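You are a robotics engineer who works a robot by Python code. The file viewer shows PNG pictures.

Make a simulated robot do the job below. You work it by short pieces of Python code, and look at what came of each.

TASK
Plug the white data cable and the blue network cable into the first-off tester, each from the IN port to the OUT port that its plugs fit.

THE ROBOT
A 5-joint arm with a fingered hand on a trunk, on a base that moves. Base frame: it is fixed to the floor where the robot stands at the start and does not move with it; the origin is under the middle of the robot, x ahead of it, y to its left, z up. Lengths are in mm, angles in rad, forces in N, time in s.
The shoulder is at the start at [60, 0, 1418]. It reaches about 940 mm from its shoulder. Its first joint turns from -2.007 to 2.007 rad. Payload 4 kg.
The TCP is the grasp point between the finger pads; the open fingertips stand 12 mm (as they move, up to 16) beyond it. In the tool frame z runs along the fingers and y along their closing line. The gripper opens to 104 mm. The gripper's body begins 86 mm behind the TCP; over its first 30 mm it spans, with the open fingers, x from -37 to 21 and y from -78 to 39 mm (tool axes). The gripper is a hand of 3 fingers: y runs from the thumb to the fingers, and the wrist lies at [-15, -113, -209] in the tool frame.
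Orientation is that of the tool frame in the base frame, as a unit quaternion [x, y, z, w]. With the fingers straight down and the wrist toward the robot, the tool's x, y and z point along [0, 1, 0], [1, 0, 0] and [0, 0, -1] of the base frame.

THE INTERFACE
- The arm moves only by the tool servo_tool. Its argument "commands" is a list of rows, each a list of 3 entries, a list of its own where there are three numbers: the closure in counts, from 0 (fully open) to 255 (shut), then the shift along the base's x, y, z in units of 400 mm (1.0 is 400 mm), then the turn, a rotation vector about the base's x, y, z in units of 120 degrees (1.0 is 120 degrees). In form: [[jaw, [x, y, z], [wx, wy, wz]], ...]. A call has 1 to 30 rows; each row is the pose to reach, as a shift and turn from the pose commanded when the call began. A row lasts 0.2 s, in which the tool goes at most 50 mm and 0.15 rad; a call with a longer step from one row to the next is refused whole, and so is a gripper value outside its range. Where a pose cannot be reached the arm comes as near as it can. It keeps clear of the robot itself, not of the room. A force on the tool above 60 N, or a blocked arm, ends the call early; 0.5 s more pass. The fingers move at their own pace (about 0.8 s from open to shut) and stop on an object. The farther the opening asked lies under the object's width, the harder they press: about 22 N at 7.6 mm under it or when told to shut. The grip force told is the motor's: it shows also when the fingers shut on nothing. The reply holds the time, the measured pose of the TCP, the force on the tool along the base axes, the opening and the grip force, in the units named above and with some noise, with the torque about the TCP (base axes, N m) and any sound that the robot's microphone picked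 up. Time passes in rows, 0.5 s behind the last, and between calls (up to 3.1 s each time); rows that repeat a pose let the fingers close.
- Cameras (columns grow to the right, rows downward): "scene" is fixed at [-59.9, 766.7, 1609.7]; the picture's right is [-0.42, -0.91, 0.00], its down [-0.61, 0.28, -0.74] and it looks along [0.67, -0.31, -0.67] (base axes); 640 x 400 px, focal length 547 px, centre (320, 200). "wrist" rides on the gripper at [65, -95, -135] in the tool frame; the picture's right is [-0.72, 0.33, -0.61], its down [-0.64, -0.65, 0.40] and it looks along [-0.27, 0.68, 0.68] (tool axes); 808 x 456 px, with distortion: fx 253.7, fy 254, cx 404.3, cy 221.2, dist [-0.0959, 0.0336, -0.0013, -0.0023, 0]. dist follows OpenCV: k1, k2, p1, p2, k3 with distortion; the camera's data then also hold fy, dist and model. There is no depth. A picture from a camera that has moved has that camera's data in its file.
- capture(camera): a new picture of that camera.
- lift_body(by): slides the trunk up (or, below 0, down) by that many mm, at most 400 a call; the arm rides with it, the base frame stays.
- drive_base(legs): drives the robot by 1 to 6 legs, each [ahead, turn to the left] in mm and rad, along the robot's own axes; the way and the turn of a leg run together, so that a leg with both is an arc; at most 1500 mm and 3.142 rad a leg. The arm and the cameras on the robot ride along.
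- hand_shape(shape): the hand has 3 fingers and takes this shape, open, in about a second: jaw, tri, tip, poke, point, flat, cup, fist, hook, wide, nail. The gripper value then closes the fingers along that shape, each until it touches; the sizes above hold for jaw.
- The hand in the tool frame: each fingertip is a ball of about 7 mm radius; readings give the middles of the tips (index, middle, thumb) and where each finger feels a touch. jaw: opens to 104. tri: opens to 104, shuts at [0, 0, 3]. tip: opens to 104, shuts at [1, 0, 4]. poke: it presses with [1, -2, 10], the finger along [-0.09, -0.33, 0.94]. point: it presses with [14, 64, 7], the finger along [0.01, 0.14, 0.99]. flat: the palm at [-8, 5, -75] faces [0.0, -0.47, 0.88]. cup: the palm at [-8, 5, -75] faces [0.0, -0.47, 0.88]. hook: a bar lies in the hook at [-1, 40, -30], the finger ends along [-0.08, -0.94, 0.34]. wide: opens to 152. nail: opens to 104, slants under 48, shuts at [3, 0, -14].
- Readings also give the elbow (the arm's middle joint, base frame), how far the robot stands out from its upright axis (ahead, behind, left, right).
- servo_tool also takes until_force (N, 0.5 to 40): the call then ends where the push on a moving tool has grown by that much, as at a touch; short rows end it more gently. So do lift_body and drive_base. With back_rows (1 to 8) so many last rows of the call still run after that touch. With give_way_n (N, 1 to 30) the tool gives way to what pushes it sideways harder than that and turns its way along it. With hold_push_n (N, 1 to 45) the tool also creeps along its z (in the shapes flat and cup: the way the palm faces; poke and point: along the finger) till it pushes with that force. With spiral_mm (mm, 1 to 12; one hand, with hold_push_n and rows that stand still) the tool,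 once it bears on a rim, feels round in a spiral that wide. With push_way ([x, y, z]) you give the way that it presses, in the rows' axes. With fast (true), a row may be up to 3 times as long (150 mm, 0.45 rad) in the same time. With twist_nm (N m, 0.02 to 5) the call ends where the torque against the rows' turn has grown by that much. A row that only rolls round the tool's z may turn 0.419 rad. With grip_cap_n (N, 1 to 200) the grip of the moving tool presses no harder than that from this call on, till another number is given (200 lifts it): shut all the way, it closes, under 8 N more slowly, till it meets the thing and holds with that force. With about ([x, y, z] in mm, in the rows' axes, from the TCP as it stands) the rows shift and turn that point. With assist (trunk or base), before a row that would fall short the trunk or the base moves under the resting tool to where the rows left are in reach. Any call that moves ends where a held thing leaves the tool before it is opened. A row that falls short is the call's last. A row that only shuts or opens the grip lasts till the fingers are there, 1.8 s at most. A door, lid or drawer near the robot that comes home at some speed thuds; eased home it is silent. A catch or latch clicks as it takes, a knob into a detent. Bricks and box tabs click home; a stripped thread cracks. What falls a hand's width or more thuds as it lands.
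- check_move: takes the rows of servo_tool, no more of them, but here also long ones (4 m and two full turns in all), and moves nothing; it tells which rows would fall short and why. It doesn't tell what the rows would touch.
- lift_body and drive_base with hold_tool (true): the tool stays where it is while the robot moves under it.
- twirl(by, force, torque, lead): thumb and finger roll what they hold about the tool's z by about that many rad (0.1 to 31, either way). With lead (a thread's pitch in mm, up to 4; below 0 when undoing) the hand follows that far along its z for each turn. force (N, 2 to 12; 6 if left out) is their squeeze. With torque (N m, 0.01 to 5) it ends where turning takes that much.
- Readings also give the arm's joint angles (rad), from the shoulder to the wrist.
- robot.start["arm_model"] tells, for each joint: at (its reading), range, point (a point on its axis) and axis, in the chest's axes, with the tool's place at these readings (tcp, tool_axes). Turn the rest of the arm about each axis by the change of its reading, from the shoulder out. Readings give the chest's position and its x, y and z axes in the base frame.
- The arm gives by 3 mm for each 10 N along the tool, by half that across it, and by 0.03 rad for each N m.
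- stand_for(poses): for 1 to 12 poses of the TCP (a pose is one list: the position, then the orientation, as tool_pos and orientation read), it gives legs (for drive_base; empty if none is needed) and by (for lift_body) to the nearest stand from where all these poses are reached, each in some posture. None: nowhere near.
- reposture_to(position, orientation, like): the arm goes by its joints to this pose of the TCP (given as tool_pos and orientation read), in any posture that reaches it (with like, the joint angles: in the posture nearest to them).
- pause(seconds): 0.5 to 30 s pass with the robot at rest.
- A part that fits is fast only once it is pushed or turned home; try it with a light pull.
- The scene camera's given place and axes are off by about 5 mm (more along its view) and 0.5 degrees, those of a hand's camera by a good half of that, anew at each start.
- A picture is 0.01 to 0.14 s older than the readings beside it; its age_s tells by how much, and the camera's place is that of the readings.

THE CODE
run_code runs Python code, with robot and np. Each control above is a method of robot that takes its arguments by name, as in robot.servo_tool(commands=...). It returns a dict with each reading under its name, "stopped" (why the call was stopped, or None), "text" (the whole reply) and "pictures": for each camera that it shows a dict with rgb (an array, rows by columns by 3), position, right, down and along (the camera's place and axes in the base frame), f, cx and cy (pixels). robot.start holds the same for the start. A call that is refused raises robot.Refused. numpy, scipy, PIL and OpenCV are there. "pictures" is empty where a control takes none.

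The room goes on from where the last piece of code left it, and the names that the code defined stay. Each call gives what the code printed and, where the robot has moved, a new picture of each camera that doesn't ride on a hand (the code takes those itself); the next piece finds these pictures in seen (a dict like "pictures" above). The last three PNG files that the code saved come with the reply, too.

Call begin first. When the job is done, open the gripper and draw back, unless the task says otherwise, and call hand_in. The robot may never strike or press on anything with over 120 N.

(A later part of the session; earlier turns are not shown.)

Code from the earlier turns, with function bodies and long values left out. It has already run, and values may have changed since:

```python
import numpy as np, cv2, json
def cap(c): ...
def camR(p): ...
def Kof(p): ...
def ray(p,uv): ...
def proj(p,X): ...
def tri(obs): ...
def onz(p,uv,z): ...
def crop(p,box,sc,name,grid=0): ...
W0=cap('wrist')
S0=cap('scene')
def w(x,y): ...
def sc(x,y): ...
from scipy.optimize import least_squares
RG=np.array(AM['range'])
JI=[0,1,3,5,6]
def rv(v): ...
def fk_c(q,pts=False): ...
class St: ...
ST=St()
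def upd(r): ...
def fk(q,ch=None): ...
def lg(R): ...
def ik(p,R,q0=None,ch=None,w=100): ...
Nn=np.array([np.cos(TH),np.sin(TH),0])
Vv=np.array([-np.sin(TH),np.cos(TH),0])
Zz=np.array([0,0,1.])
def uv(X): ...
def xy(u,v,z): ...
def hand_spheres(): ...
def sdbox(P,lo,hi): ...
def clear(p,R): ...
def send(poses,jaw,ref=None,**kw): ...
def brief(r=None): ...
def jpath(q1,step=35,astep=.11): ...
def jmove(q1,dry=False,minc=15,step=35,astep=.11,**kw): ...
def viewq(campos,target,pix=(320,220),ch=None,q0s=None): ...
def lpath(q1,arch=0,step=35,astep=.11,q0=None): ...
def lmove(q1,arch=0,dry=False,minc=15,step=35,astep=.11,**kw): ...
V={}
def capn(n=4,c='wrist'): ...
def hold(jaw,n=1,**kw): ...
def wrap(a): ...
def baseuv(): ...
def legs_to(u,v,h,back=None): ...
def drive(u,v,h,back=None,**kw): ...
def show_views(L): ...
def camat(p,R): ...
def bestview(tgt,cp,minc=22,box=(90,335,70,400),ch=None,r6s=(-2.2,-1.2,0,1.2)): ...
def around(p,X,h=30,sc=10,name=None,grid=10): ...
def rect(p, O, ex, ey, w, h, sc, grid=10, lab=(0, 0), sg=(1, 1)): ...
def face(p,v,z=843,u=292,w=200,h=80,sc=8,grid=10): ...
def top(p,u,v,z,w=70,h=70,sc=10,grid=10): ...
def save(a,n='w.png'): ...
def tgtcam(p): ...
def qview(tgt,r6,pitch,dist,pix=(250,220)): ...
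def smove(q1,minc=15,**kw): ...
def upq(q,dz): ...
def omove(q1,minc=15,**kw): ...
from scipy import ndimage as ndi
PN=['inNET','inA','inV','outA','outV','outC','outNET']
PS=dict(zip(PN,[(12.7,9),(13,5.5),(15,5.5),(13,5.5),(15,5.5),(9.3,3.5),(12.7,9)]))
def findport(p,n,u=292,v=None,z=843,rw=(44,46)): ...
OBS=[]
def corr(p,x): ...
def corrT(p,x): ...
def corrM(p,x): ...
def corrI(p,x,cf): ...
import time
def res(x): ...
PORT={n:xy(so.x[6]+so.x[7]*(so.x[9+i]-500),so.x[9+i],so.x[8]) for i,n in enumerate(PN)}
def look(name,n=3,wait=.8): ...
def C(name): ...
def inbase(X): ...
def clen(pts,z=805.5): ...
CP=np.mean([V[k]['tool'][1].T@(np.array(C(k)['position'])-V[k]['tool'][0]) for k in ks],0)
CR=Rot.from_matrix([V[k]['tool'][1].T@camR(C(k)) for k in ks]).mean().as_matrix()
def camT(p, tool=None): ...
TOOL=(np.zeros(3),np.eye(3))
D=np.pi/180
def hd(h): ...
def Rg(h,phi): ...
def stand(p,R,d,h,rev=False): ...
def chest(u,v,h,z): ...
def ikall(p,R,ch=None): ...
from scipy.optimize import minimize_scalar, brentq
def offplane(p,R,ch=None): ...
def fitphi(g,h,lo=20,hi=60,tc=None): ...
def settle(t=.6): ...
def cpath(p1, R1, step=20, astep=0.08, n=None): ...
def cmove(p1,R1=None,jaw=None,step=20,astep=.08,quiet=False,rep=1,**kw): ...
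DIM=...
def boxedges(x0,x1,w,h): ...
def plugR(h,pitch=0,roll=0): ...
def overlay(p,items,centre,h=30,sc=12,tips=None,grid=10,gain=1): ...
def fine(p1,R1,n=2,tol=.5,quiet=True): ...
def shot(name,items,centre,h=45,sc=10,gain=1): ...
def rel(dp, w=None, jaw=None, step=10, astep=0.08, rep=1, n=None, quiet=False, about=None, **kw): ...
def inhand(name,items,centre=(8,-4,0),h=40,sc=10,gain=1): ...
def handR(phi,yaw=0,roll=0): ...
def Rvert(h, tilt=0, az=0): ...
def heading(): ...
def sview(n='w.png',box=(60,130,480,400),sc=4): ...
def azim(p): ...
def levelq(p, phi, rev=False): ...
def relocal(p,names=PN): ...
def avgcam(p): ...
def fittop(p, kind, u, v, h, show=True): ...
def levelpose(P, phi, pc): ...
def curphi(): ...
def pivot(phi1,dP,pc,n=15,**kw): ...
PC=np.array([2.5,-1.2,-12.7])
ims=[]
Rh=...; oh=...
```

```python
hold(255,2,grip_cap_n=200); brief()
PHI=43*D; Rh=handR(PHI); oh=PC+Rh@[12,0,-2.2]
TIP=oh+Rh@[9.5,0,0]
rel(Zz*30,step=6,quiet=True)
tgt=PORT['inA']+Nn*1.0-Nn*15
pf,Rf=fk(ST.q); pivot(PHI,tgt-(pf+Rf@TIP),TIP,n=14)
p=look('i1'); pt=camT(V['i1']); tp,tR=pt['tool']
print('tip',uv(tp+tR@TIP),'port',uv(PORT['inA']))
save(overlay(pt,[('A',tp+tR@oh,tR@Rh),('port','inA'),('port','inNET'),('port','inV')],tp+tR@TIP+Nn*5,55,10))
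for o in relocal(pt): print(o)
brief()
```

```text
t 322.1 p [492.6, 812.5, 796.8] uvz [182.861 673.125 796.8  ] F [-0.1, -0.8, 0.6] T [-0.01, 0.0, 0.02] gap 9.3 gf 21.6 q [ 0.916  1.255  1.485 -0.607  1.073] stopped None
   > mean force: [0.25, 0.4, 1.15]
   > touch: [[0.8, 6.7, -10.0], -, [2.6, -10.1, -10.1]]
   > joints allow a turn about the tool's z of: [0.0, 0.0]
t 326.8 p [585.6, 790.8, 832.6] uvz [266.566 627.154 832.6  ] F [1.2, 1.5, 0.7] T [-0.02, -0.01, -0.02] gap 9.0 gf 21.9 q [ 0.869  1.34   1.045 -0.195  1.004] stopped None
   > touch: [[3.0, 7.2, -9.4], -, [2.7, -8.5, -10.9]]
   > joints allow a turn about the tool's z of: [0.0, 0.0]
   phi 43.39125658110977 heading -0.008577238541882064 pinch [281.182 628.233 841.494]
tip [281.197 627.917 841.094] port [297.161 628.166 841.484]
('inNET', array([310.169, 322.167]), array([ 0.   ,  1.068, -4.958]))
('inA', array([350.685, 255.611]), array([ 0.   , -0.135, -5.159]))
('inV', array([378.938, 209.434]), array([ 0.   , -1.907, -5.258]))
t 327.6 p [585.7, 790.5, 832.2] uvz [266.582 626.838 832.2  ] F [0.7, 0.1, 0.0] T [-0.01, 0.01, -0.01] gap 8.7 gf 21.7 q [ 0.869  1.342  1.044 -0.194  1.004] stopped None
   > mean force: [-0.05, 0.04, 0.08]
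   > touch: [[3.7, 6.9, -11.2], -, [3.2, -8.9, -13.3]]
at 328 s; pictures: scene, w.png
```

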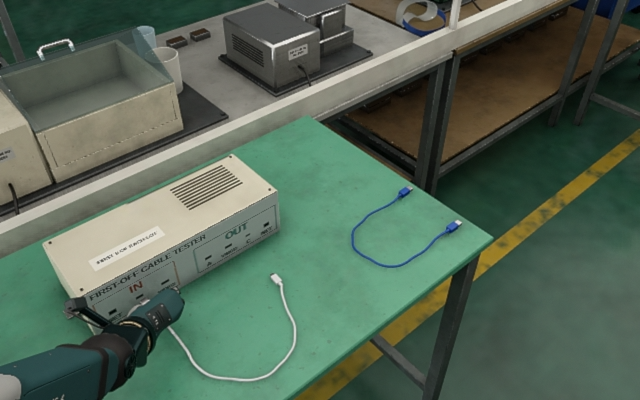

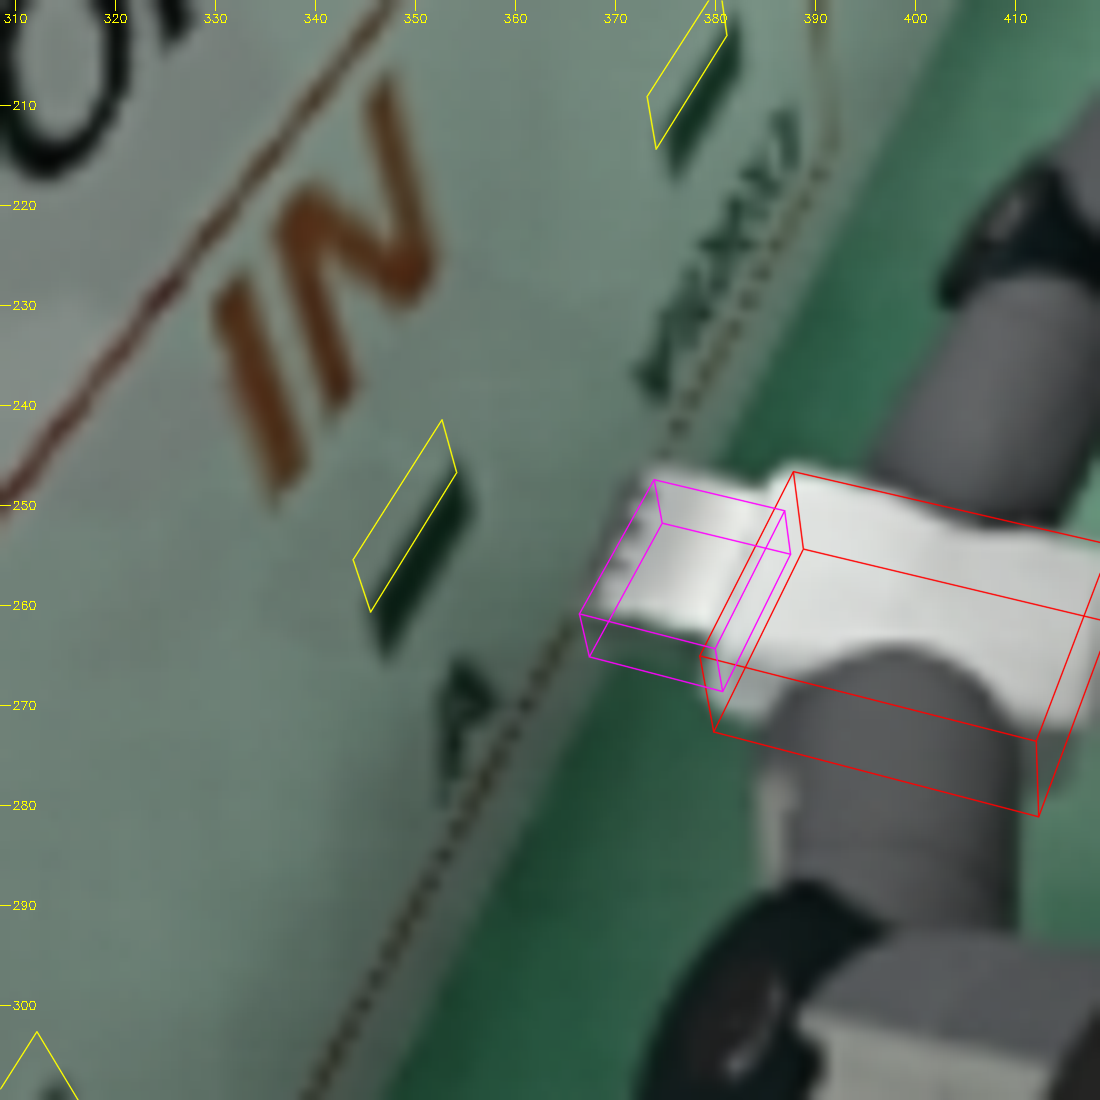

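```python
PM={n:np.array([297.3,v,841.5]) for n,v in zip(PN,[678.3,628.4,578.5,488.6,443.7,398.7,353.7])}
def pnp_t(k):
    p=C(k); ob=[(n,px) for kk,n,px in OBS if kk==k]
    def mk(x):
        c=dict(p); R=rv(x[3:])@camR(p); c.update(position=np.array(p['position'])+x[:3],right=R[:,0],down=R[:,1],along=R[:,2]); return c
    so=least_squares(lambda x:np.r_[np.concatenate([proj(mk(x),xy(*PM[n]))[0]-px for n,px in ob])/.1,x[:3]/1.5,x[3:]/.003],np.zeros(6),x_scale=[1,1,1,.005,.005,.005])
    print(k,so.x,np.abs(so.fun[:-6]).max()*.1); return mk(so.x)
TS=5; TV0,TZ0,TW,THH=516,848,400,90
def tview(p): return face(p,TV0,TZ0,297.3,TW,THH,TS,0).astype(float)
def dark(a,sz):
    g=a[...,1]*.6+a[...,2]*.4; bg=ndi.uniform_filter(ndi.grey_closing(ndi.gaussian_filter(g,1),size=(sz,sz)),sz//2); return np.clip(1-g/np.maximum(bg,5),0,1)
tv={k:tview(pnp_t(k)) for k in ('in','d1','out','c5')}
vs=TV0+TW/2-(np.arange(TW*TS)+.5)/TS
TEM=np.zeros((THH*TS,TW*TS))
for k,(a,b) in dict(zip(('in','d1','c5','out'),((606,800),(530,606),(466,530),(0,466)))).items():
    m=(vs>=a)&(vs<b); TEM[:,m]=dark(tv[k],55)[:,m]
save(np.vstack([(255*(1-TEM[:,:1000])).astype(np.uint8),(255*(1-TEM[:,1000:])).astype(np.uint8)]))
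```

```text
in [ 0.976  0.423 -0.182  0.002  0.001 -0.001] 0.022748152811743694
d1 [-0.979  0.322  0.102  0.001  0.    -0.   ] 0.015694070385791292
out [ 0.794  0.36  -0.406  0.002  0.    -0.001] 0.011297124648166346
c5 [-0.669  0.366  0.179  0.002  0.001 -0.002] 0.049570670535842964
at 328 s; pictures: w.png
```

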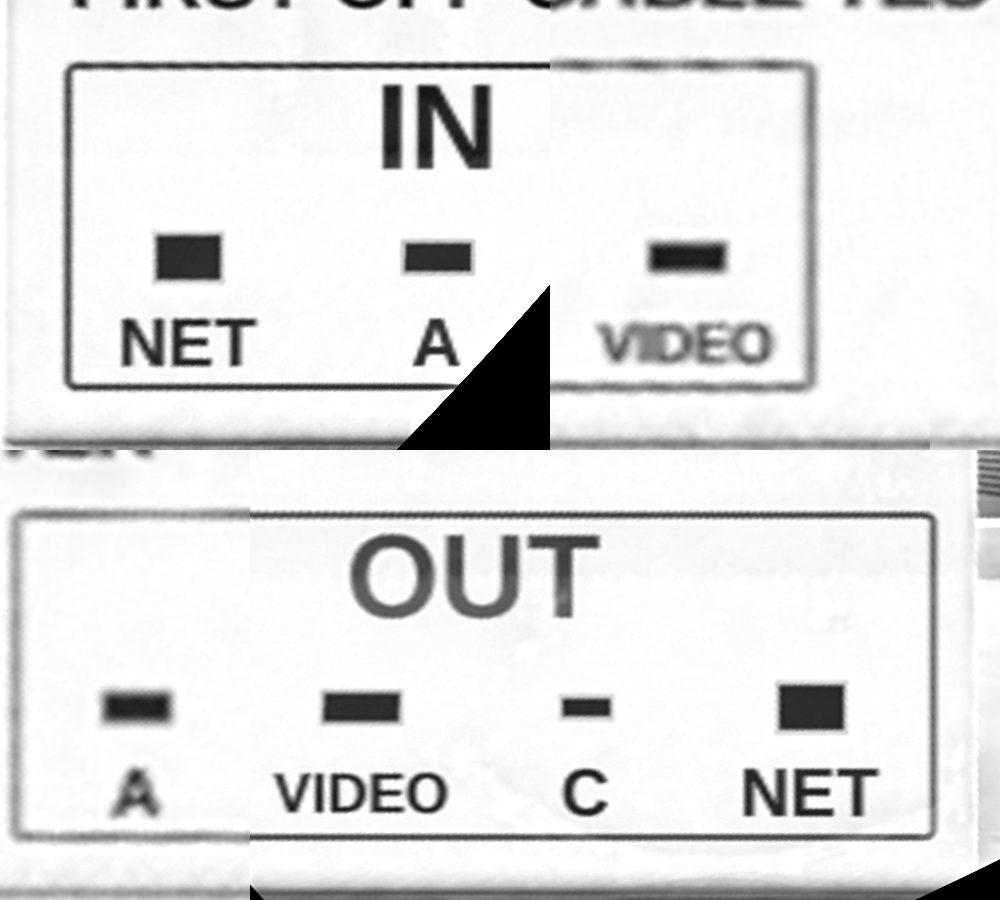

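```python
zs=TZ0+THH/2-(np.arange(THH*TS)+.5)/TS
m=(vs[None,:]<641)&(vs[None,:]>600)&(vs[None,:]-606<(840-zs[:,None])*.95+1); TEM[m]=dark(tv['d1'],55)[m]
K0,D0=Kof(W0)
gx,gy=np.meshgrid(np.arange(808),np.arange(456))
NXY=cv2.undistortPointsIter(np.stack([gx,gy],-1).reshape(-1,1,2).astype(float),K0,D0,None,None,(3,50,1e-8)).reshape(456,808,2)
HM=np.zeros((456,808),np.uint8); cv2.fillPoly(HM,[np.array([(352,240),(385,228),(398,212),(440,170),(470,150),(520,150),(808,170),(808,456),(352,456)])],1); HM=HM>0
TEMB=ndi.gaussian_filter(TEM,1).astype('f4')
def facefit(pic,p=None,skip=(),ports=False,dbg=None,extra=None):
    p=avgcam(pic) if p is None else p
    g=pic['rgb'][...,1]*.6+pic['rgb'][...,2]*.4
    bg=ndi.uniform_filter(ndi.grey_closing(ndi.gaussian_filter(g,.7),size=(17,17)),7); I=np.clip(1-g/np.maximum(bg,5),0,1)
    c0=uv(p['position']); B=np.array([Nn,Vv,Zz]); R0=B@camR(p)
    def fc(x,N):
        d=np.concatenate([N,np.ones(N.shape[:-1]+(1,))],-1)@(rv(x[3:6])@R0).T; c=c0+x[:3]
        t=(297.3-c[0])/np.maximum(d[...,0],1e-3); return c[1]+t*d[...,1],c[2]+t*d[...,2],t
    v_,z_,t=fc(np.zeros(6),NXY); M=(v_>328)&(v_<708)&(z_>812)&(z_<884)&~HM&(t<300)&(t>0); M[:6]=M[-6:]=0
    if extra is not None: M&=~extra
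    ys,xs=np.nonzero(M); y0,y1,x0,x1=max(ys.min()-8,0),ys.max()+9,max(xs.min()-8,0),xs.max()+9
    N=cv2.resize(NXY[y0:y1,x0:x1],None,fx=2,fy=2,interpolation=cv2.INTER_LINEAR); Ic=I[y0:y1,x0:x1]; Mc=M[y0:y1,x0:x1]
    def rend(x,s_):
        v,z,_=fc(x,N); r=ndi.map_coordinates(TEMB,[(TZ0+THH/2-z)*TS-.5,(TV0+TW/2-v)*TS-.5],order=1)
        r=r.reshape(Ic.shape[0],2,Ic.shape[1],2).mean((1,3)); return ndi.gaussian_filter(r,np.hypot(s_,.35))
    x=np.zeros(6)
    for s_ in (4,2,.8):
        MM=Mc.copy(); v,z,_=fc(x,NXY[y0:y1,x0:x1])
        for n in PN:
            if n in skip: MM&=~((abs(v-PM[n][1]+12)<30)&(z<PM[n][2]+14))
            elif not ports and s_<1: MM&=~((abs(v-PM[n][1])<PS[n][0]/2+4)&(abs(z-PM[n][2])<PS[n][1]/2+4))
        Is=ndi.gaussian_filter(Ic*Mc,s_)[MM]
        def f(x):
            r=rend(x,s_)[MM]; k=(r@Is)/(r@r); return np.r_[(k*r-Is)/.15,x[:3]/3,x[3:]/.004]
        so=least_squares(f,x,x_scale=[1,1,1,.005,.005,.005],diff_step=None,jac='2-point',max_nfev=15); x=so.x
    c=dict(p); R=B.T@rv(x[3:6])@R0; c.update(position=xy(*(c0+x[:3])),right=R[:,0],down=R[:,1],along=R[:,2])
    if dbg: r=rend(x,.3); save(cv2.resize((255*np.clip(1-np.stack([Ic,r,r],-1),0,1)*(.6+.4*MM[...,None])).astype(np.uint8),None,fx=3,fy=3),dbg)
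    tR=R@CR.T; tp=c['position']-tR@CP; c['tool']=(tp,tR); c['x']=x
    print('facefit',x[:3],x[3:]*1000,'rms',round(np.sqrt((so.fun[:-6]**2).mean())*.15,3))
    return c
PORT={n:xy(*PM[n]) for n in PN}
t0=time.time(); c=facefit(V['i1'],dbg='w2.png'); print(time.time()-t0); tp,tR=c['tool']; print('tip',uv(tp+tR@TIP))
for o in relocal(c): print(o)
save(overlay(c,[('A',tp+tR@oh,tR@Rh),('port','inA'),('port','inNET'),('port','inV')],tp+tR@TIP+Nn*2,40,14))
```

```text
facefit [ 0.042 -0.032  0.078] [ -6.528 -11.907  -3.639] rms 0.038
8.262787818908691
tip [283.524 625.575 842.582]
('inNET', array([310.169, 322.159]), array([-0.   , -0.233,  0.186]))
('inA', array([350.686, 255.607]), array([-0.   , -0.103,  0.287]))
('inV', array([378.938, 209.433]), array([-0.   , -0.418,  0.491]))
('outA', array([411.517, 156.771]), array([ 0.   , -0.737,  0.669]))
at 328 s; pictures: w2.png, w.png
```

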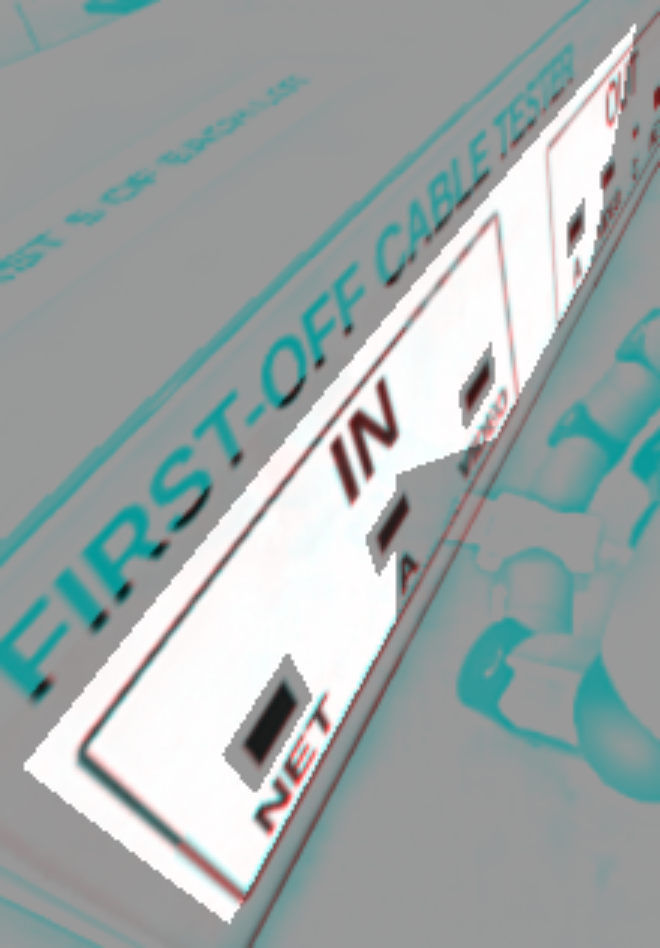

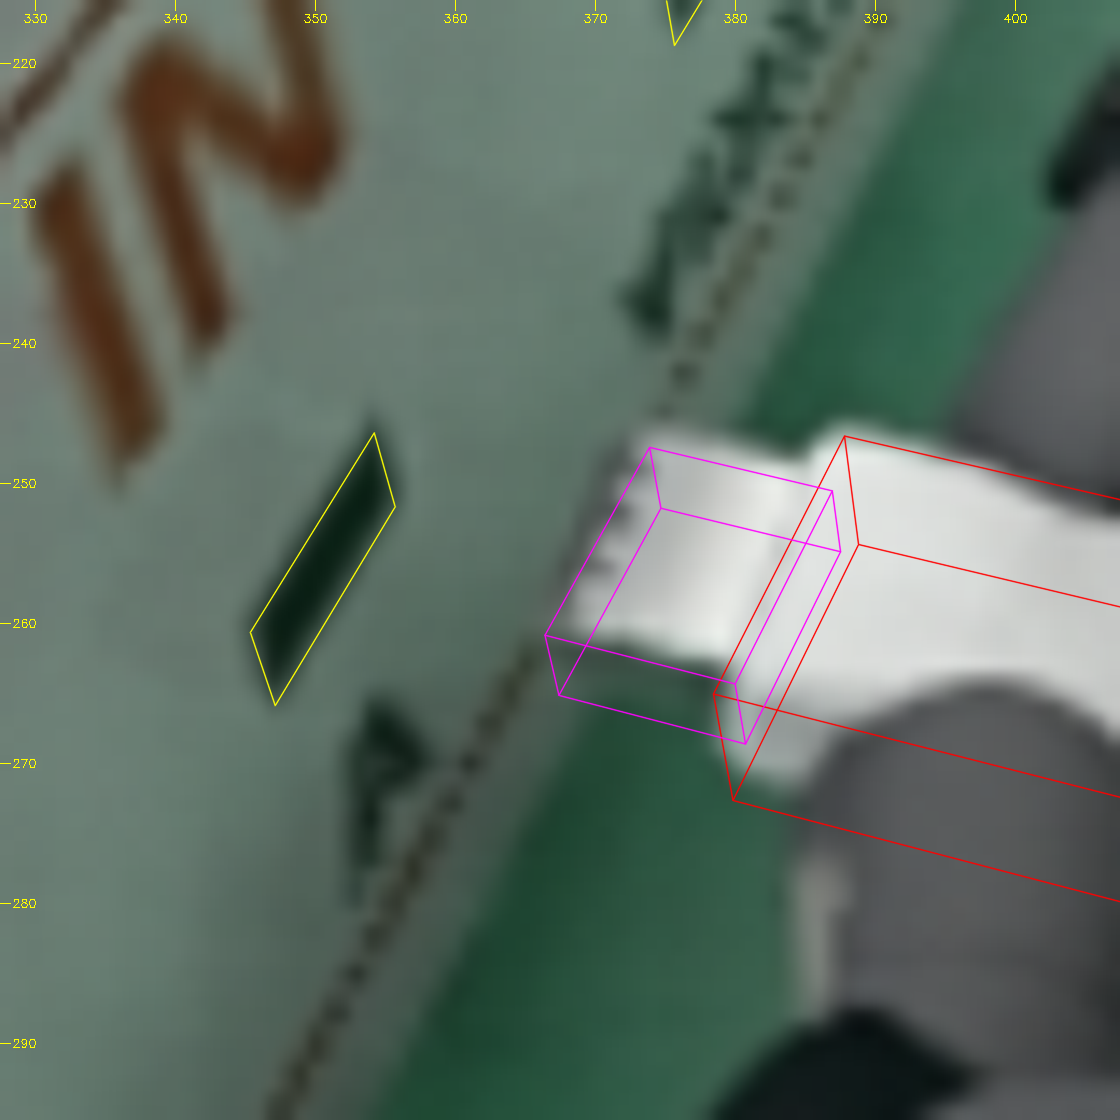

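```python
TEMB=ndi.gaussian_filter(TEM,1).astype('f8')
for kw in (dict(),dict(ports=True)):
    c=facefit(V['i1'],dbg='w2.png',**kw); tp,tR=c['tool']; print('tip',uv(tp+tR@TIP))
    for o in relocal(c): print(o)
```

```text
facefit [ 1.259 -1.04   1.468] [ 0.443  1.504 -0.718] rms 0.03
tip [283.28  625.649 842.489]
('inNET', array([310.169, 322.168]), array([ 0.   , -0.334, -0.444]))
('inA', array([350.686, 255.611]), array([-0.   , -0.3  , -0.436]))
('inV', array([378.936, 209.436]), array([ 0.   , -0.512, -0.324]))
('outA', array([411.518, 156.769]), array([-0.   , -0.173, -0.317]))
facefit [ 1.036 -1.019  1.267] [ 0.276 -1.041 -0.778] rms 0.034
tip [283.383 625.645 842.459]
('inNET', array([310.169, 322.168]), array([-0.   , -0.279, -0.256]))
('inA', array([350.685, 255.612]), array([-0.   , -0.175, -0.245]))
('inV', array([378.937, 209.435]), array([-0.   , -0.327, -0.131]))
('outA', array([411.517, 156.775]), array([ 0.   ,  0.127, -0.123]))
at 328 s; pictures: w2.png
```

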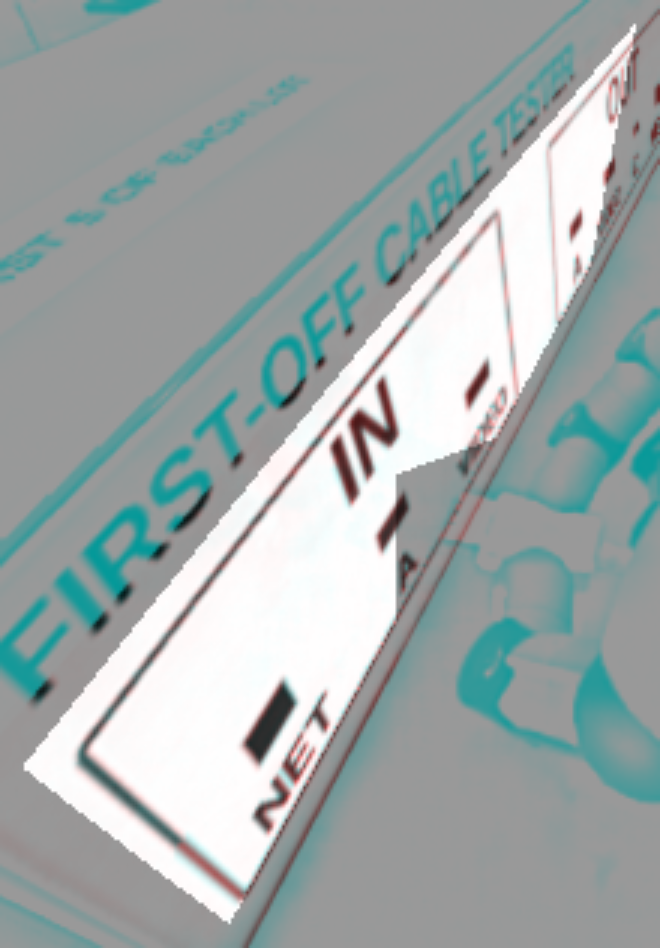

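```python
def plugview(pic,kind,o,R,sc=18,gain=1):
    p=camT(pic,TOOL); d=DIM[kind]; out=[]
    Wd,Hh=44,24; xc=(d['l']-d['L'])/2
    for z,(x0,x1,w) in ((d['H']/2,(-d['L'],0,d['W'])),(d['h']/2,(0,d['l'],d['w']))):
        a=rect(p,o+R@[xc,0,z],R[:,0],R[:,1],Wd,Hh,sc,5,(xc,0))
        if gain!=1: a=(255*(a/255.)**(1/gain)).astype(np.uint8)
        P=lambda x,y:(int((x-xc+Wd/2)*sc),int((Hh/2-y)*sc))
        cv2.rectangle(a,P(x0,w/2),P(x1,-w/2),(255,0,0),1); out.append(a)
    return np.hstack(out)
save(np.vstack([plugview(V['i1'],'A',oh,Rh)]))
pv=avgcam(V['a1']); d=DIM['A']
fake=dict(V['a1']); tp,tR=V['a1']['tool']; o1,h1=fittop(camT(V['a1']),'A',114,718,41*D)
save(np.vstack([plugview(V['i1'],'A',oh,Rh),plugview(V['a1'],'A',tR.T@(o1-tp),tR.T@plugR(h1))]))
```

```text
fit A [113.685 718.103 804.7  ] 38.54726343176689
at 328 s; pictures: w.png
```

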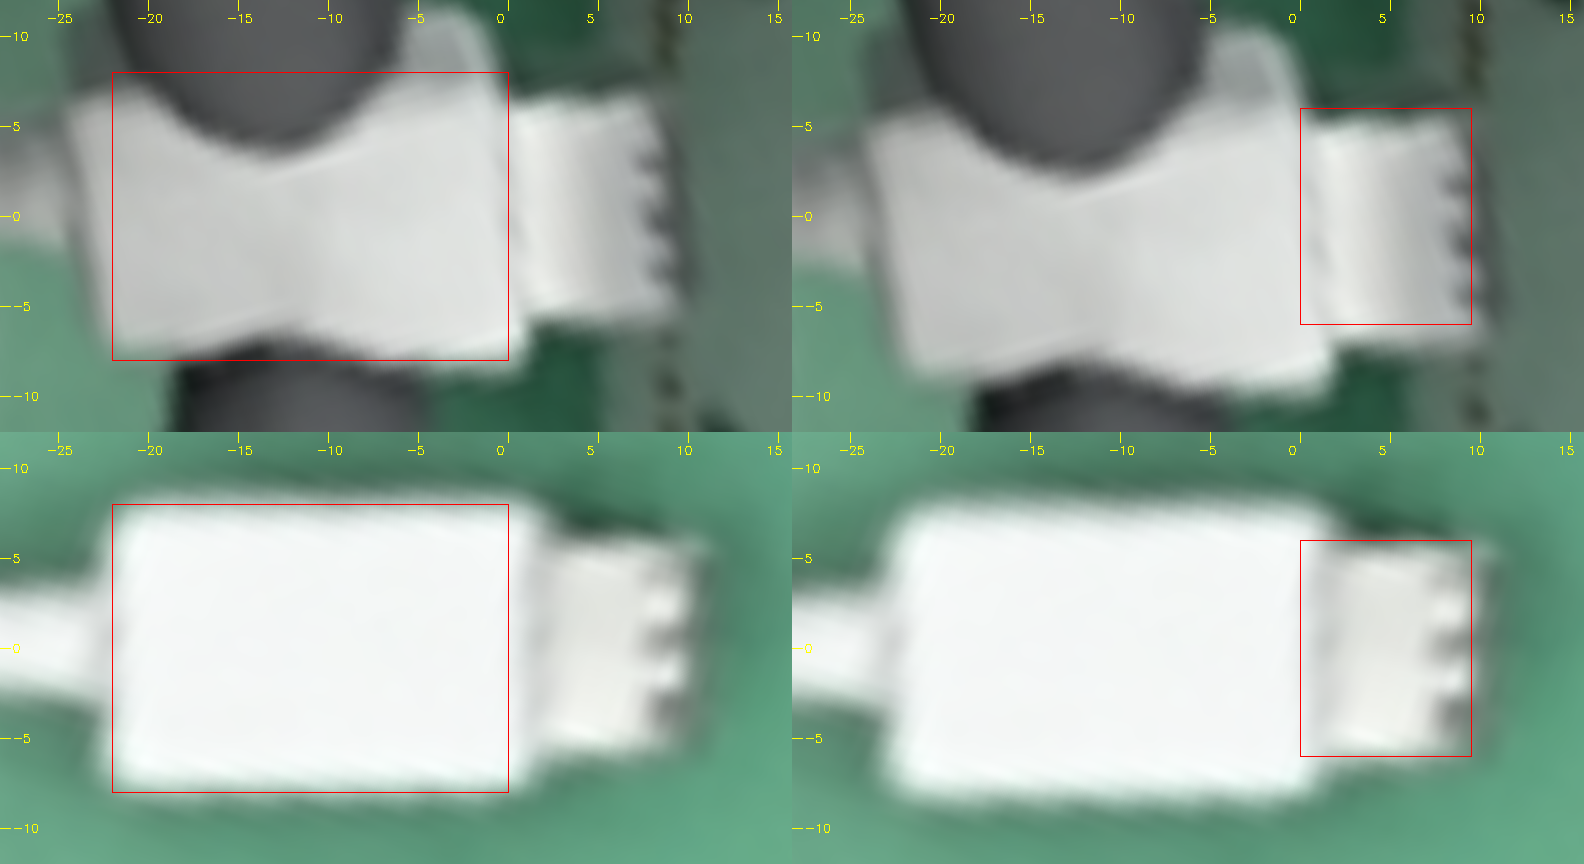

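```python
SP=capn(12,'scene')
# align the scene camera to the tester's ports seen at the start
sp={'inNET':sc(282,778),'inA':sc(348,741),'inV':sc(413,705),'outA':sc(520,644),'outV':sc(571,614),'outC':sc(619,588),'outNET':sc(666,561)}
def mkS(p,x):
    c=dict(p); R=rv(x[3:])@camR(S0); c.update(position=np.array(S0['position'])+x[:3],right=R[:,0],down=R[:,1],along=R[:,2]); return c
so=least_squares(lambda x:np.r_[np.concatenate([proj(mkS(S0,x),PORT[n])[0]-sp[n] for n in PN])/.4,x[:3]/5,x[3:]/.009],np.zeros(6),x_scale=[1,1,1,.005,.005,.005]); XS=so.x; print(XS,so.fun[:14]*.4)
p=mkS(SP,XS); tp,tR=c['tool']
save(np.hstack([overlay(p,[],tp+tR@oh,25,15),overlay(p,[('A',tp+tR@oh,tR@Rh),('port','inA')],tp+tR@oh,25,15)]))
```

```text
[ 0.74  -0.7   -1.445 -0.001  0.002  0.003] [-0.16   0.271  0.331 -0.154 -0.1   -0.232  0.128 -0.194 -0.12   0.396  0.055 -0.174 -0.142  0.093]
at 328 s; pictures: w.png
```

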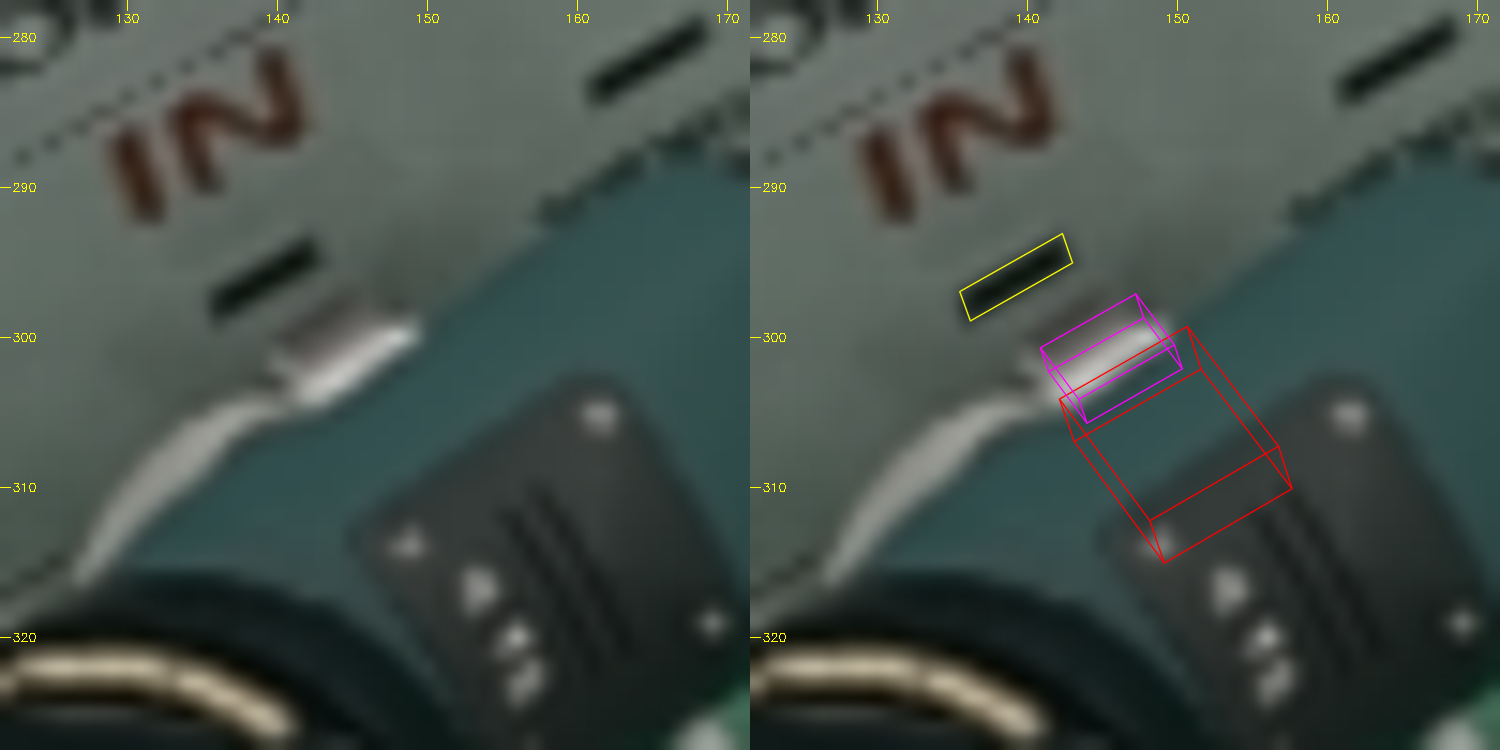

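```python
def hp(phi,yaw,roll=0,off=(12,0,-2.2),pc=None):
    R=handR(phi*D,yaw*D,roll*D); return (PC if pc is None else pc)+R@np.array(off,float),R
def pv1(pic,kind,o,R,sc=16,gain=1):
    a=plugview(pic,kind,o,R,sc,gain); return a
rows=[pv1(V['i1'],'A',*hp(31,6.5,0,(11.5,0,-2.0))),pv1(V['v6'],'A',*hp(43,0,0,(12,0,-2.2))),pv1(V['v4'],'A',*hp(0,0,0,(11,0,-1.5)))]
save(np.vstack(rows))
```

```text
at 328 s; pictures: w.png
```

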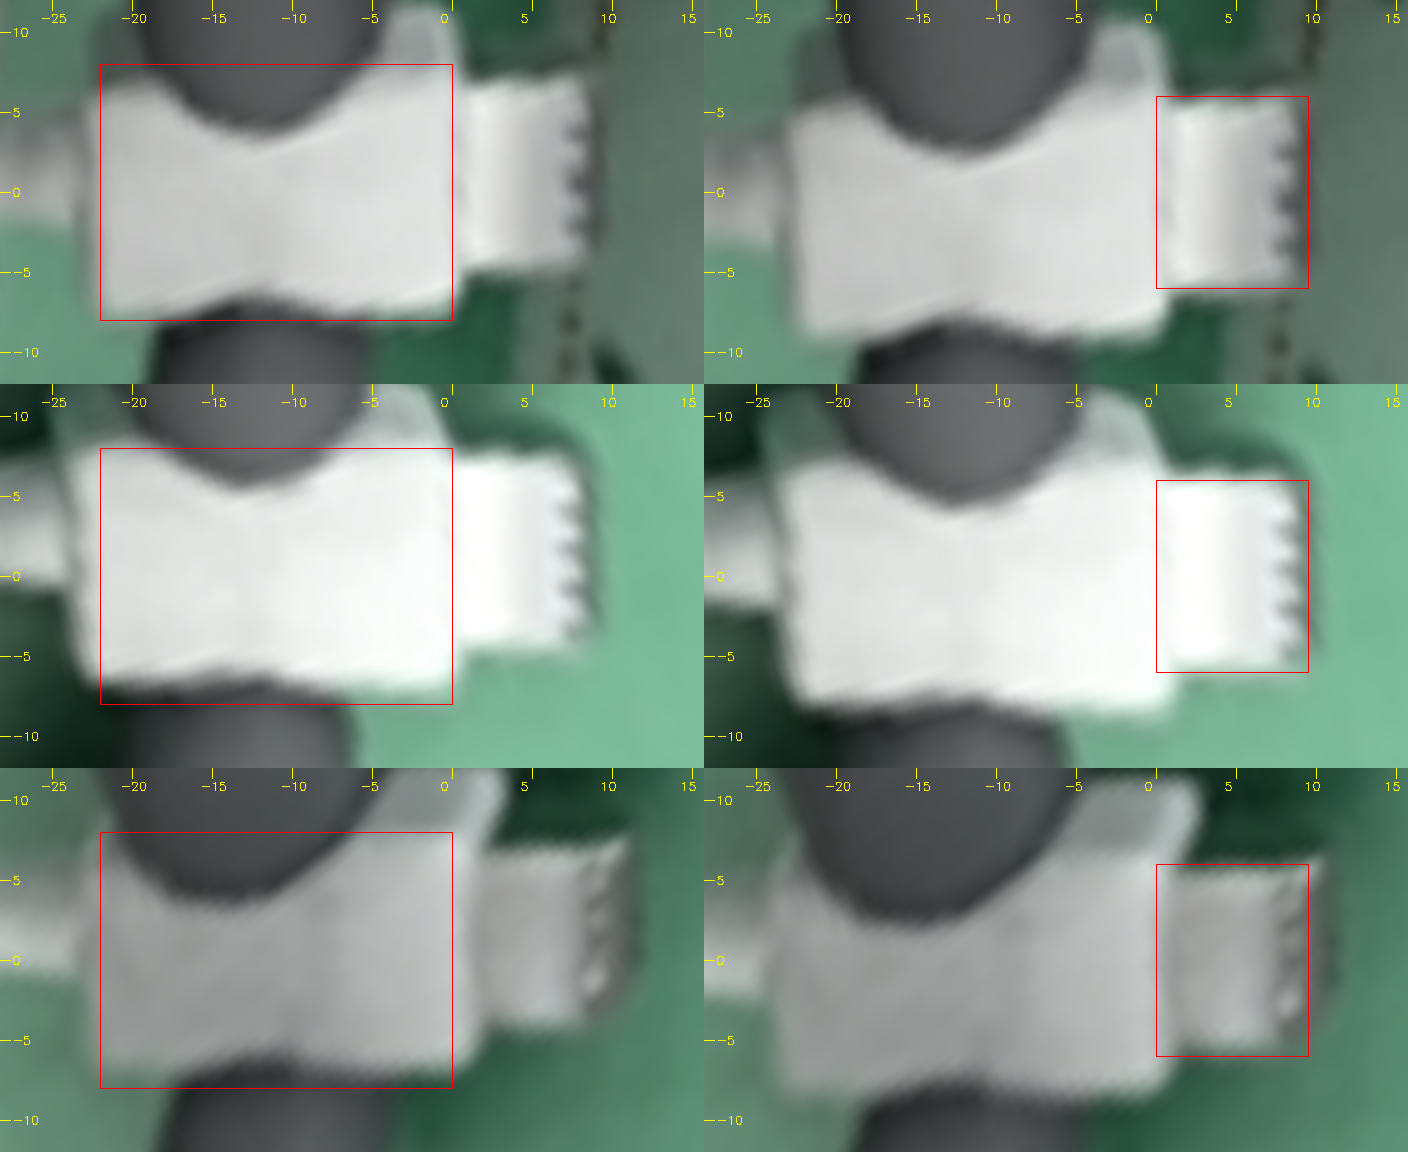

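```python
rel(-Nn*55,step=8,quiet=True); rel(-Zz*22,step=6,quiet=True)
hold(255,1,grip_cap_n=5)
pivot(57*D,np.zeros(3),PC,n=8,until_force=4)
r=rel(-Zz*18,step=1,until_force=2); print(uv(ST.p+ST.R@PC))
look('v7'); brief()
save(np.vstack([pv1(V['v7'],'A',*hp(f,y,0,(11.5,0,-2.0))) for f,y in ((38,6),(45,5),(50,3))]))
```

```text
t 333.9 p [537.3, 775.5, 813.0] uvz [215.93  625.443 813.   ] F [0.6, -1.1, 0.1] T [-0.04, 0.02, -0.03] gap 10.1 gf 4.6 q [ 0.923  1.36   1.257 -0.599  1.192] stopped None
   > touch: [[3.4, 8.1, -13.0], -, [2.5, -9.6, -14.4]]
   > joints allow a turn about the tool's z of: [0.0, 0.0]
   phi 56.89872165181616 heading -9.060994475158566 pinch [206.951 628.112 822.014]
t 337.2 p [534.4, 774.4, 800.4] uvz [212.84  625.166 800.4  ] F [0.9, -0.1, 1.2] T [-0.04, 0.06, 0.02] gap 9.7 gf 5.1 q [ 0.925  1.389  1.232 -0.604  1.19 ] stopped stopped in row 14: the force on the tool changed by as much as was asked; the commanded pose now lies on the row's line, as far along as the tool got
   > touch: [[3.0, 7.4, -13.0], [-18.5, 25.0, -26.2], [3.3, -9.0, -13.9]]
   > joints allow a turn about the tool's z of: [0.0, 0.0]
   > stopped in row 14: the force on the tool changed by as much as was asked; the commanded pose now lies on the row's line, as far along as the tool got
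[203.886 627.839 809.437]
t 338.0 p [534.4, 774.2, 800.4] uvz [212.786 624.973 800.4  ] F [0.5, 0.4, 0.9] T [0.01, 0.01, 0.02] gap 9.7 gf 4.7 q [ 0.925  1.389  1.234 -0.604  1.19 ] stopped None
   > mean force: [0.65, 0.3, 1.15]
   > touch: [[3.7, 7.0, -12.9], [-17.4, 25.1, -24.7], [2.1, -8.9, -14.2]]
at 338 s; pictures: scene, w.png
```

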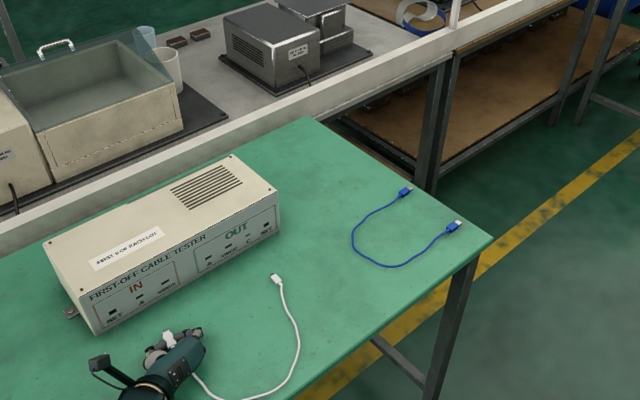

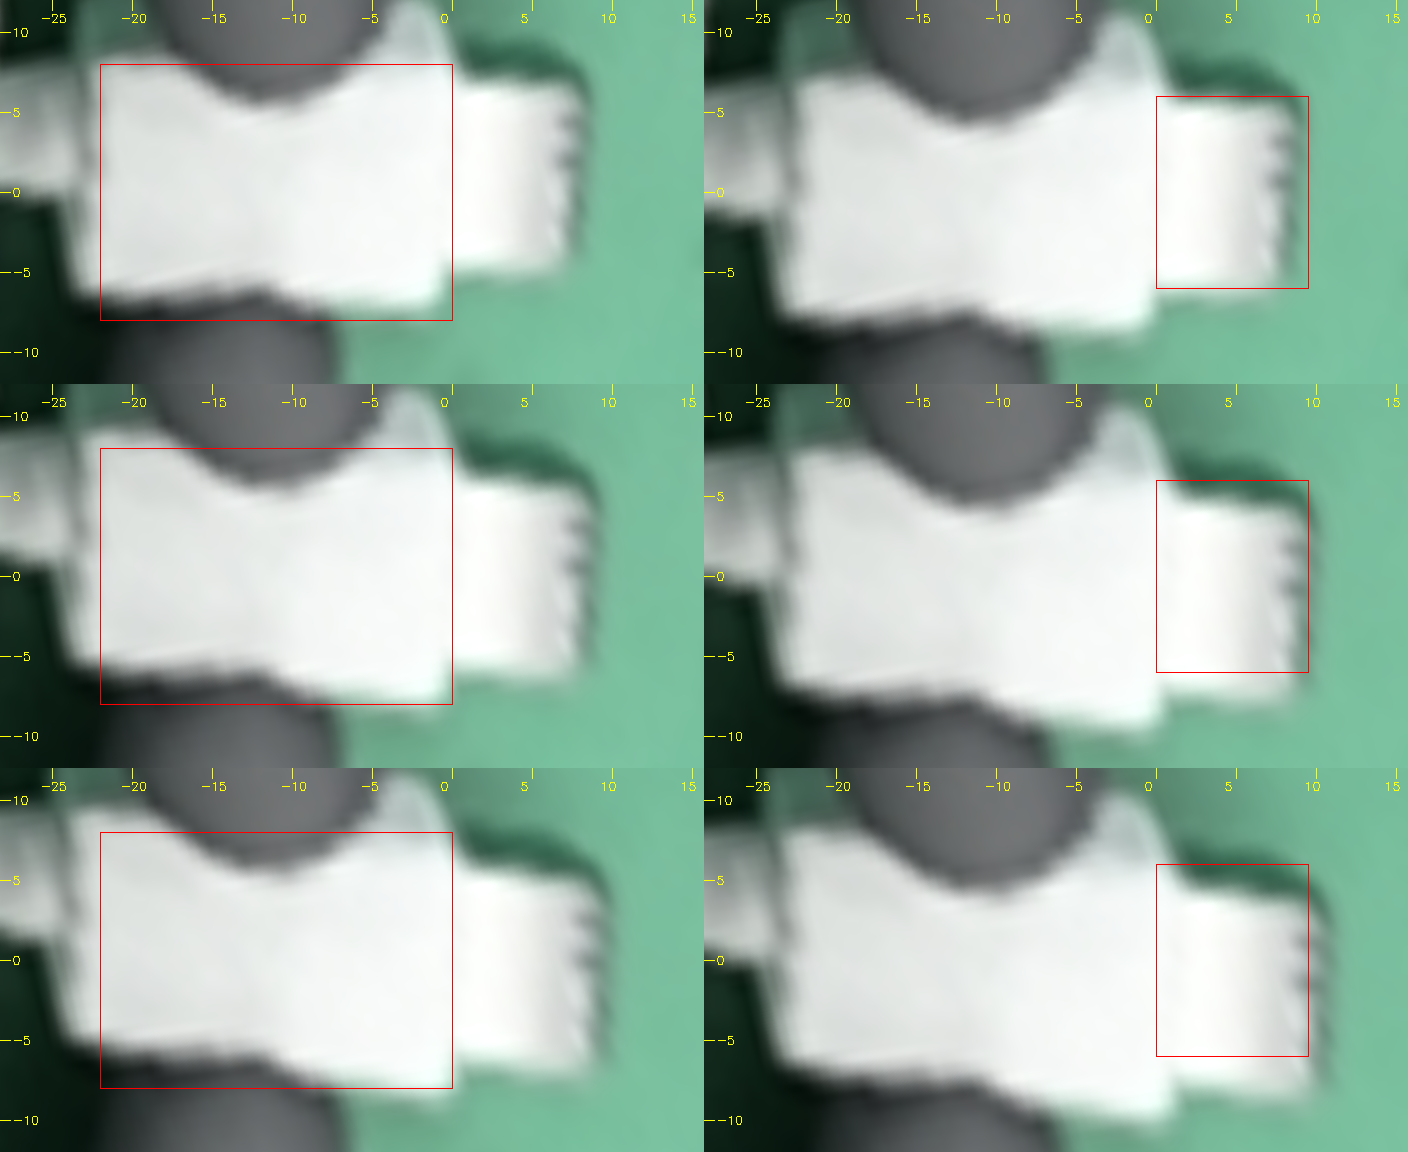

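```python
hold(255,2,grip_cap_n=13)
rel(Zz*8,step=3,quiet=True)
pivot(40*D,Zz*8-Nn*50+Vv*10,PC,n=12)
print(baseuv())
r=upd(robot.drive_base(legs=[[55,0]])); brief(); print(baseuv())
look('v8'); brief()
save(np.vstack([pv1(V['v8'],'A',*hp(f,y,0,(11.5,0,-2.0))) for f,y in ((31,6),(35,5),(35,3))]))
```

```text
t 342.4 p [483.2, 771.8, 814.3] uvz [162.836 636.467 814.3  ] F [0.3, -0.4, -0.9] T [0.03, 0.01, 0.04] gap 9.6 gf 12.4 q [ 0.969  1.203  1.419 -0.389  0.951] stopped None
   > touch: [[2.9, 7.5, -11.5], -, [3.6, -9.0, -12.7]]
   > joints allow a turn about the tool's z of: [0.0, 0.0]
   phi 39.939915027224416 heading -4.031309301001969 pinch [156.689 638.071 825.641]
[-356.307 1190.143    0.036]
t 343.6 p [534.2, 785.9, 813.7] uvz [215.748 636.294 813.7  ] F [0.5, -0.2, 0.0] T [0.02, 0.0, -0.01] gap 9.6 gf 13.3 q [ 0.969  1.203  1.417 -0.389  0.951] stopped None
   > touch: [[2.8, 7.9, -12.4], -, [2.8, -8.2, -12.4]]
[-301.114 1189.955    0.029]
t 344.4 p [533.9, 785.8, 813.9] uvz [215.433 636.278 813.9  ] F [-0.1, -0.2, 0.4] T [-0.03, 0.01, 0.0] gap 9.6 gf 12.9 q [ 0.969  1.203  1.417 -0.389  0.951] stopped None
   > mean force: [0.1, -0.1, -0.21]
   > touch: [[3.3, 6.9, -11.6], -, [2.6, -9.0, -12.9]]
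at 344 s; pictures: scene, w.png
```

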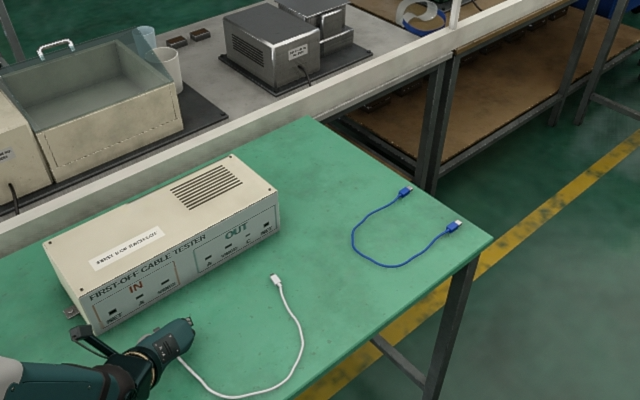

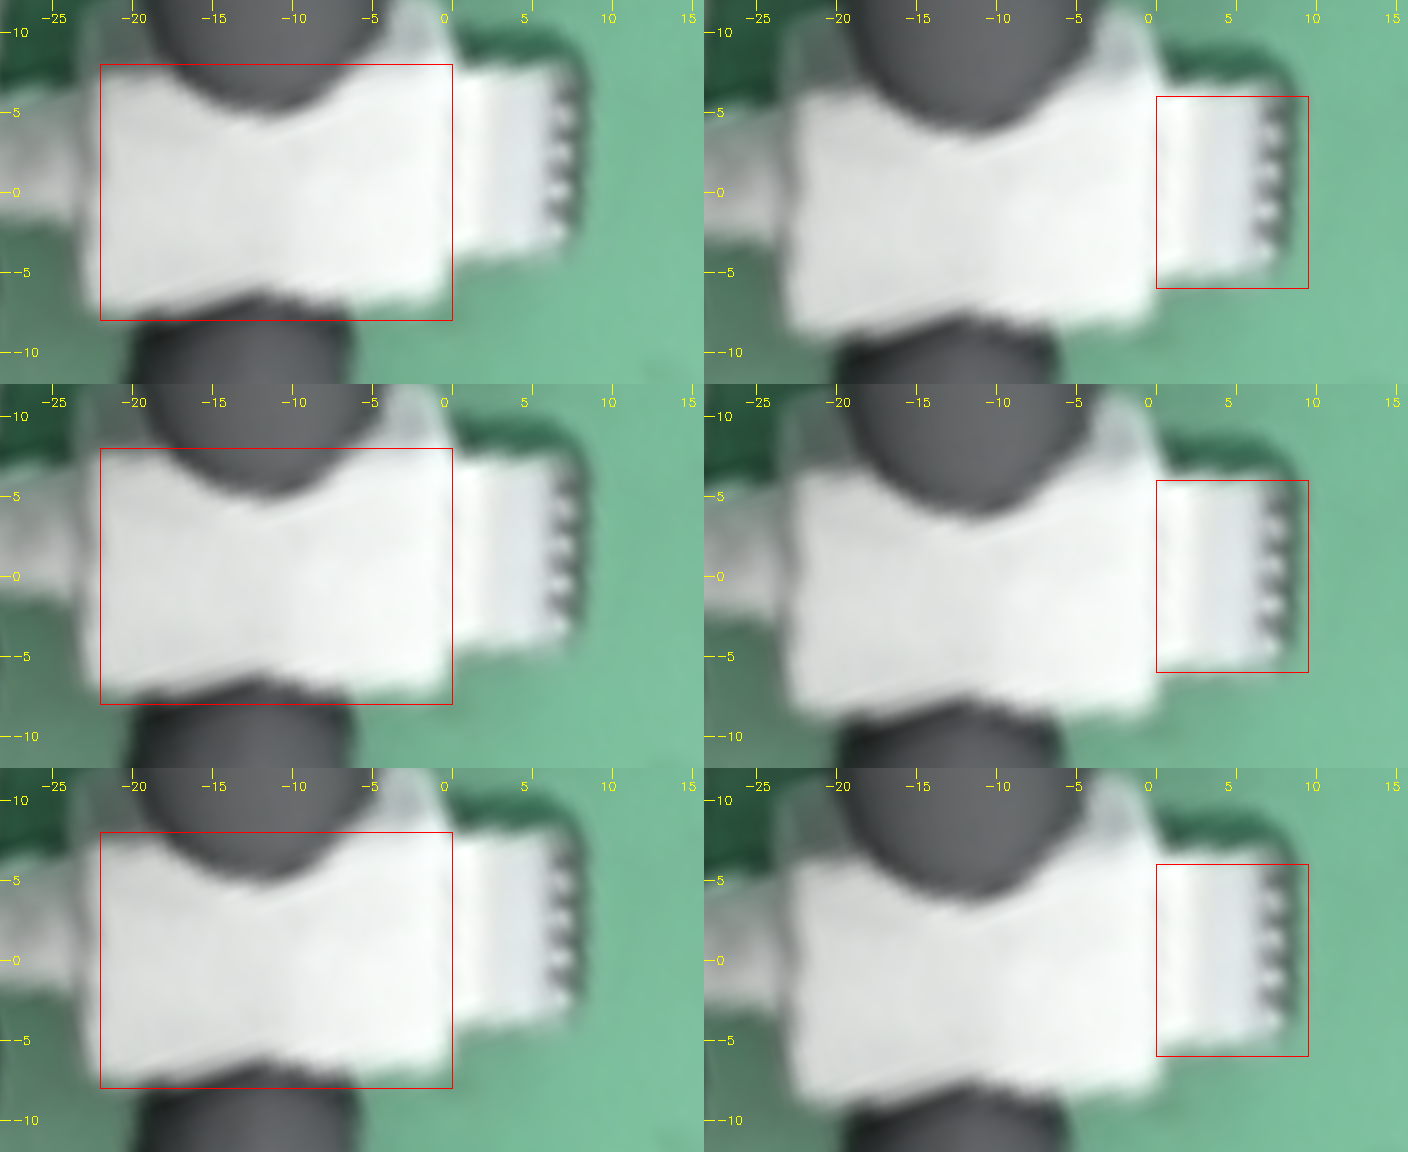

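```python
KIND='A'; oh,Rh=hp(37.5,4.3,0,(11.0,0.6,-1.5)); TIP=oh+Rh@[DIM[KIND]['l'],0,0]
RP=plugR(0)
def angs(R):  # plug roll, pitch (nose up), yaw in degrees against the port
    w=RP.T@lg(R@Rh@RP.T)/D; return np.array([w[0],-w[1],w[2]])
def plugmove(dtip,want=(0,0,0),wts=(1.6,1,1),n=None,step=6,rep=1,**kw):
    pf,Rf=fk(ST.q); t0_=pf+Rf@TIP; lo,hi=RG[JI,0]+.01,RG[JI,1]-.01
    def sol(t,want,q):
        return least_squares(lambda q:np.r_[(lambda p,R:np.r_[20*(p+R@TIP-t),(angs(R)-want)*wts])(*fk(q))],q,bounds=(lo,hi)).x
    q1=sol(t0_+dtip,np.array(want,float),ST.q); a0=angs(Rf); a1=angs(fk(q1)[1])
    n=n or max(1,int(np.ceil(np.linalg.norm(dtip)/step)),int(np.ceil(np.linalg.norm(a1-a0)/2.5)))
    q=ST.q; ps=[]
    for i in range(1,n+1): q=sol(t0_+np.array(dtip)*i/n,a0+(a1-a0)*i/n,q); ps.append(fk(q))
    r=send(ps+[ps[-1]]*rep,ST.jaw,ref=(pf,Rf),**kw); brief(); print('   plug roll,pitch,yaw',angs(ST.R)); return r
def measure(port,name='m',h=32,sc=13,skip=(),gain=1):
    look(name); c=facefit(V[name],skip=skip+(port,)); tp,tR=c['tool']; e=uv(tp+tR@TIP)-PM[port]
    print('tip - port (u,v,z)',e,'angs',angs(tR),'F',ST.r.get('mean force'))
    ST.c=c; ST.e=e
    return overlay(c,[(KIND,tp+tR@oh,tR@Rh),('port',port)],tp+tR@TIP-Nn*4,h,sc,gain=gain)
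def duv(a): return a[0]*Nn+a[1]*Vv+a[2]*Zz
plugmove(PORT['inA']-Nn*9+Vv*1.5-Zz*1-(ST.p+ST.R@TIP))
save(measure('inA','i2')); save(plugview(V['i2'],KIND,oh,Rh),'w2.png')
```

```text
t 347.0 p [591.7, 793.8, 829.0] uvz [273.249 628.398 829.   ] F [-0.5, 0.3, -0.7] T [0.0, 0.0, -0.01] gap 9.7 gf 13.0 q [ 0.915  1.26   1.203 -0.22   0.953] stopped None
   > touch: [[3.0, 7.4, -12.3], -, [3.4, -9.0, -12.3]]
   > joints allow a turn about the tool's z of: [0.0, 0.0]
   plug roll,pitch,yaw [0.584 2.08  3.051]
facefit [ 0.372 -2.777  1.424] [ 2.681  0.115 -0.272] rms 0.032
tip - port (u,v,z) [-8.776 -0.999 -0.263] angs [0.753 2.061 3.032] F [-0.02, 0.07, -0.08]
at 348 s; pictures: scene, w.png, w2.png
```

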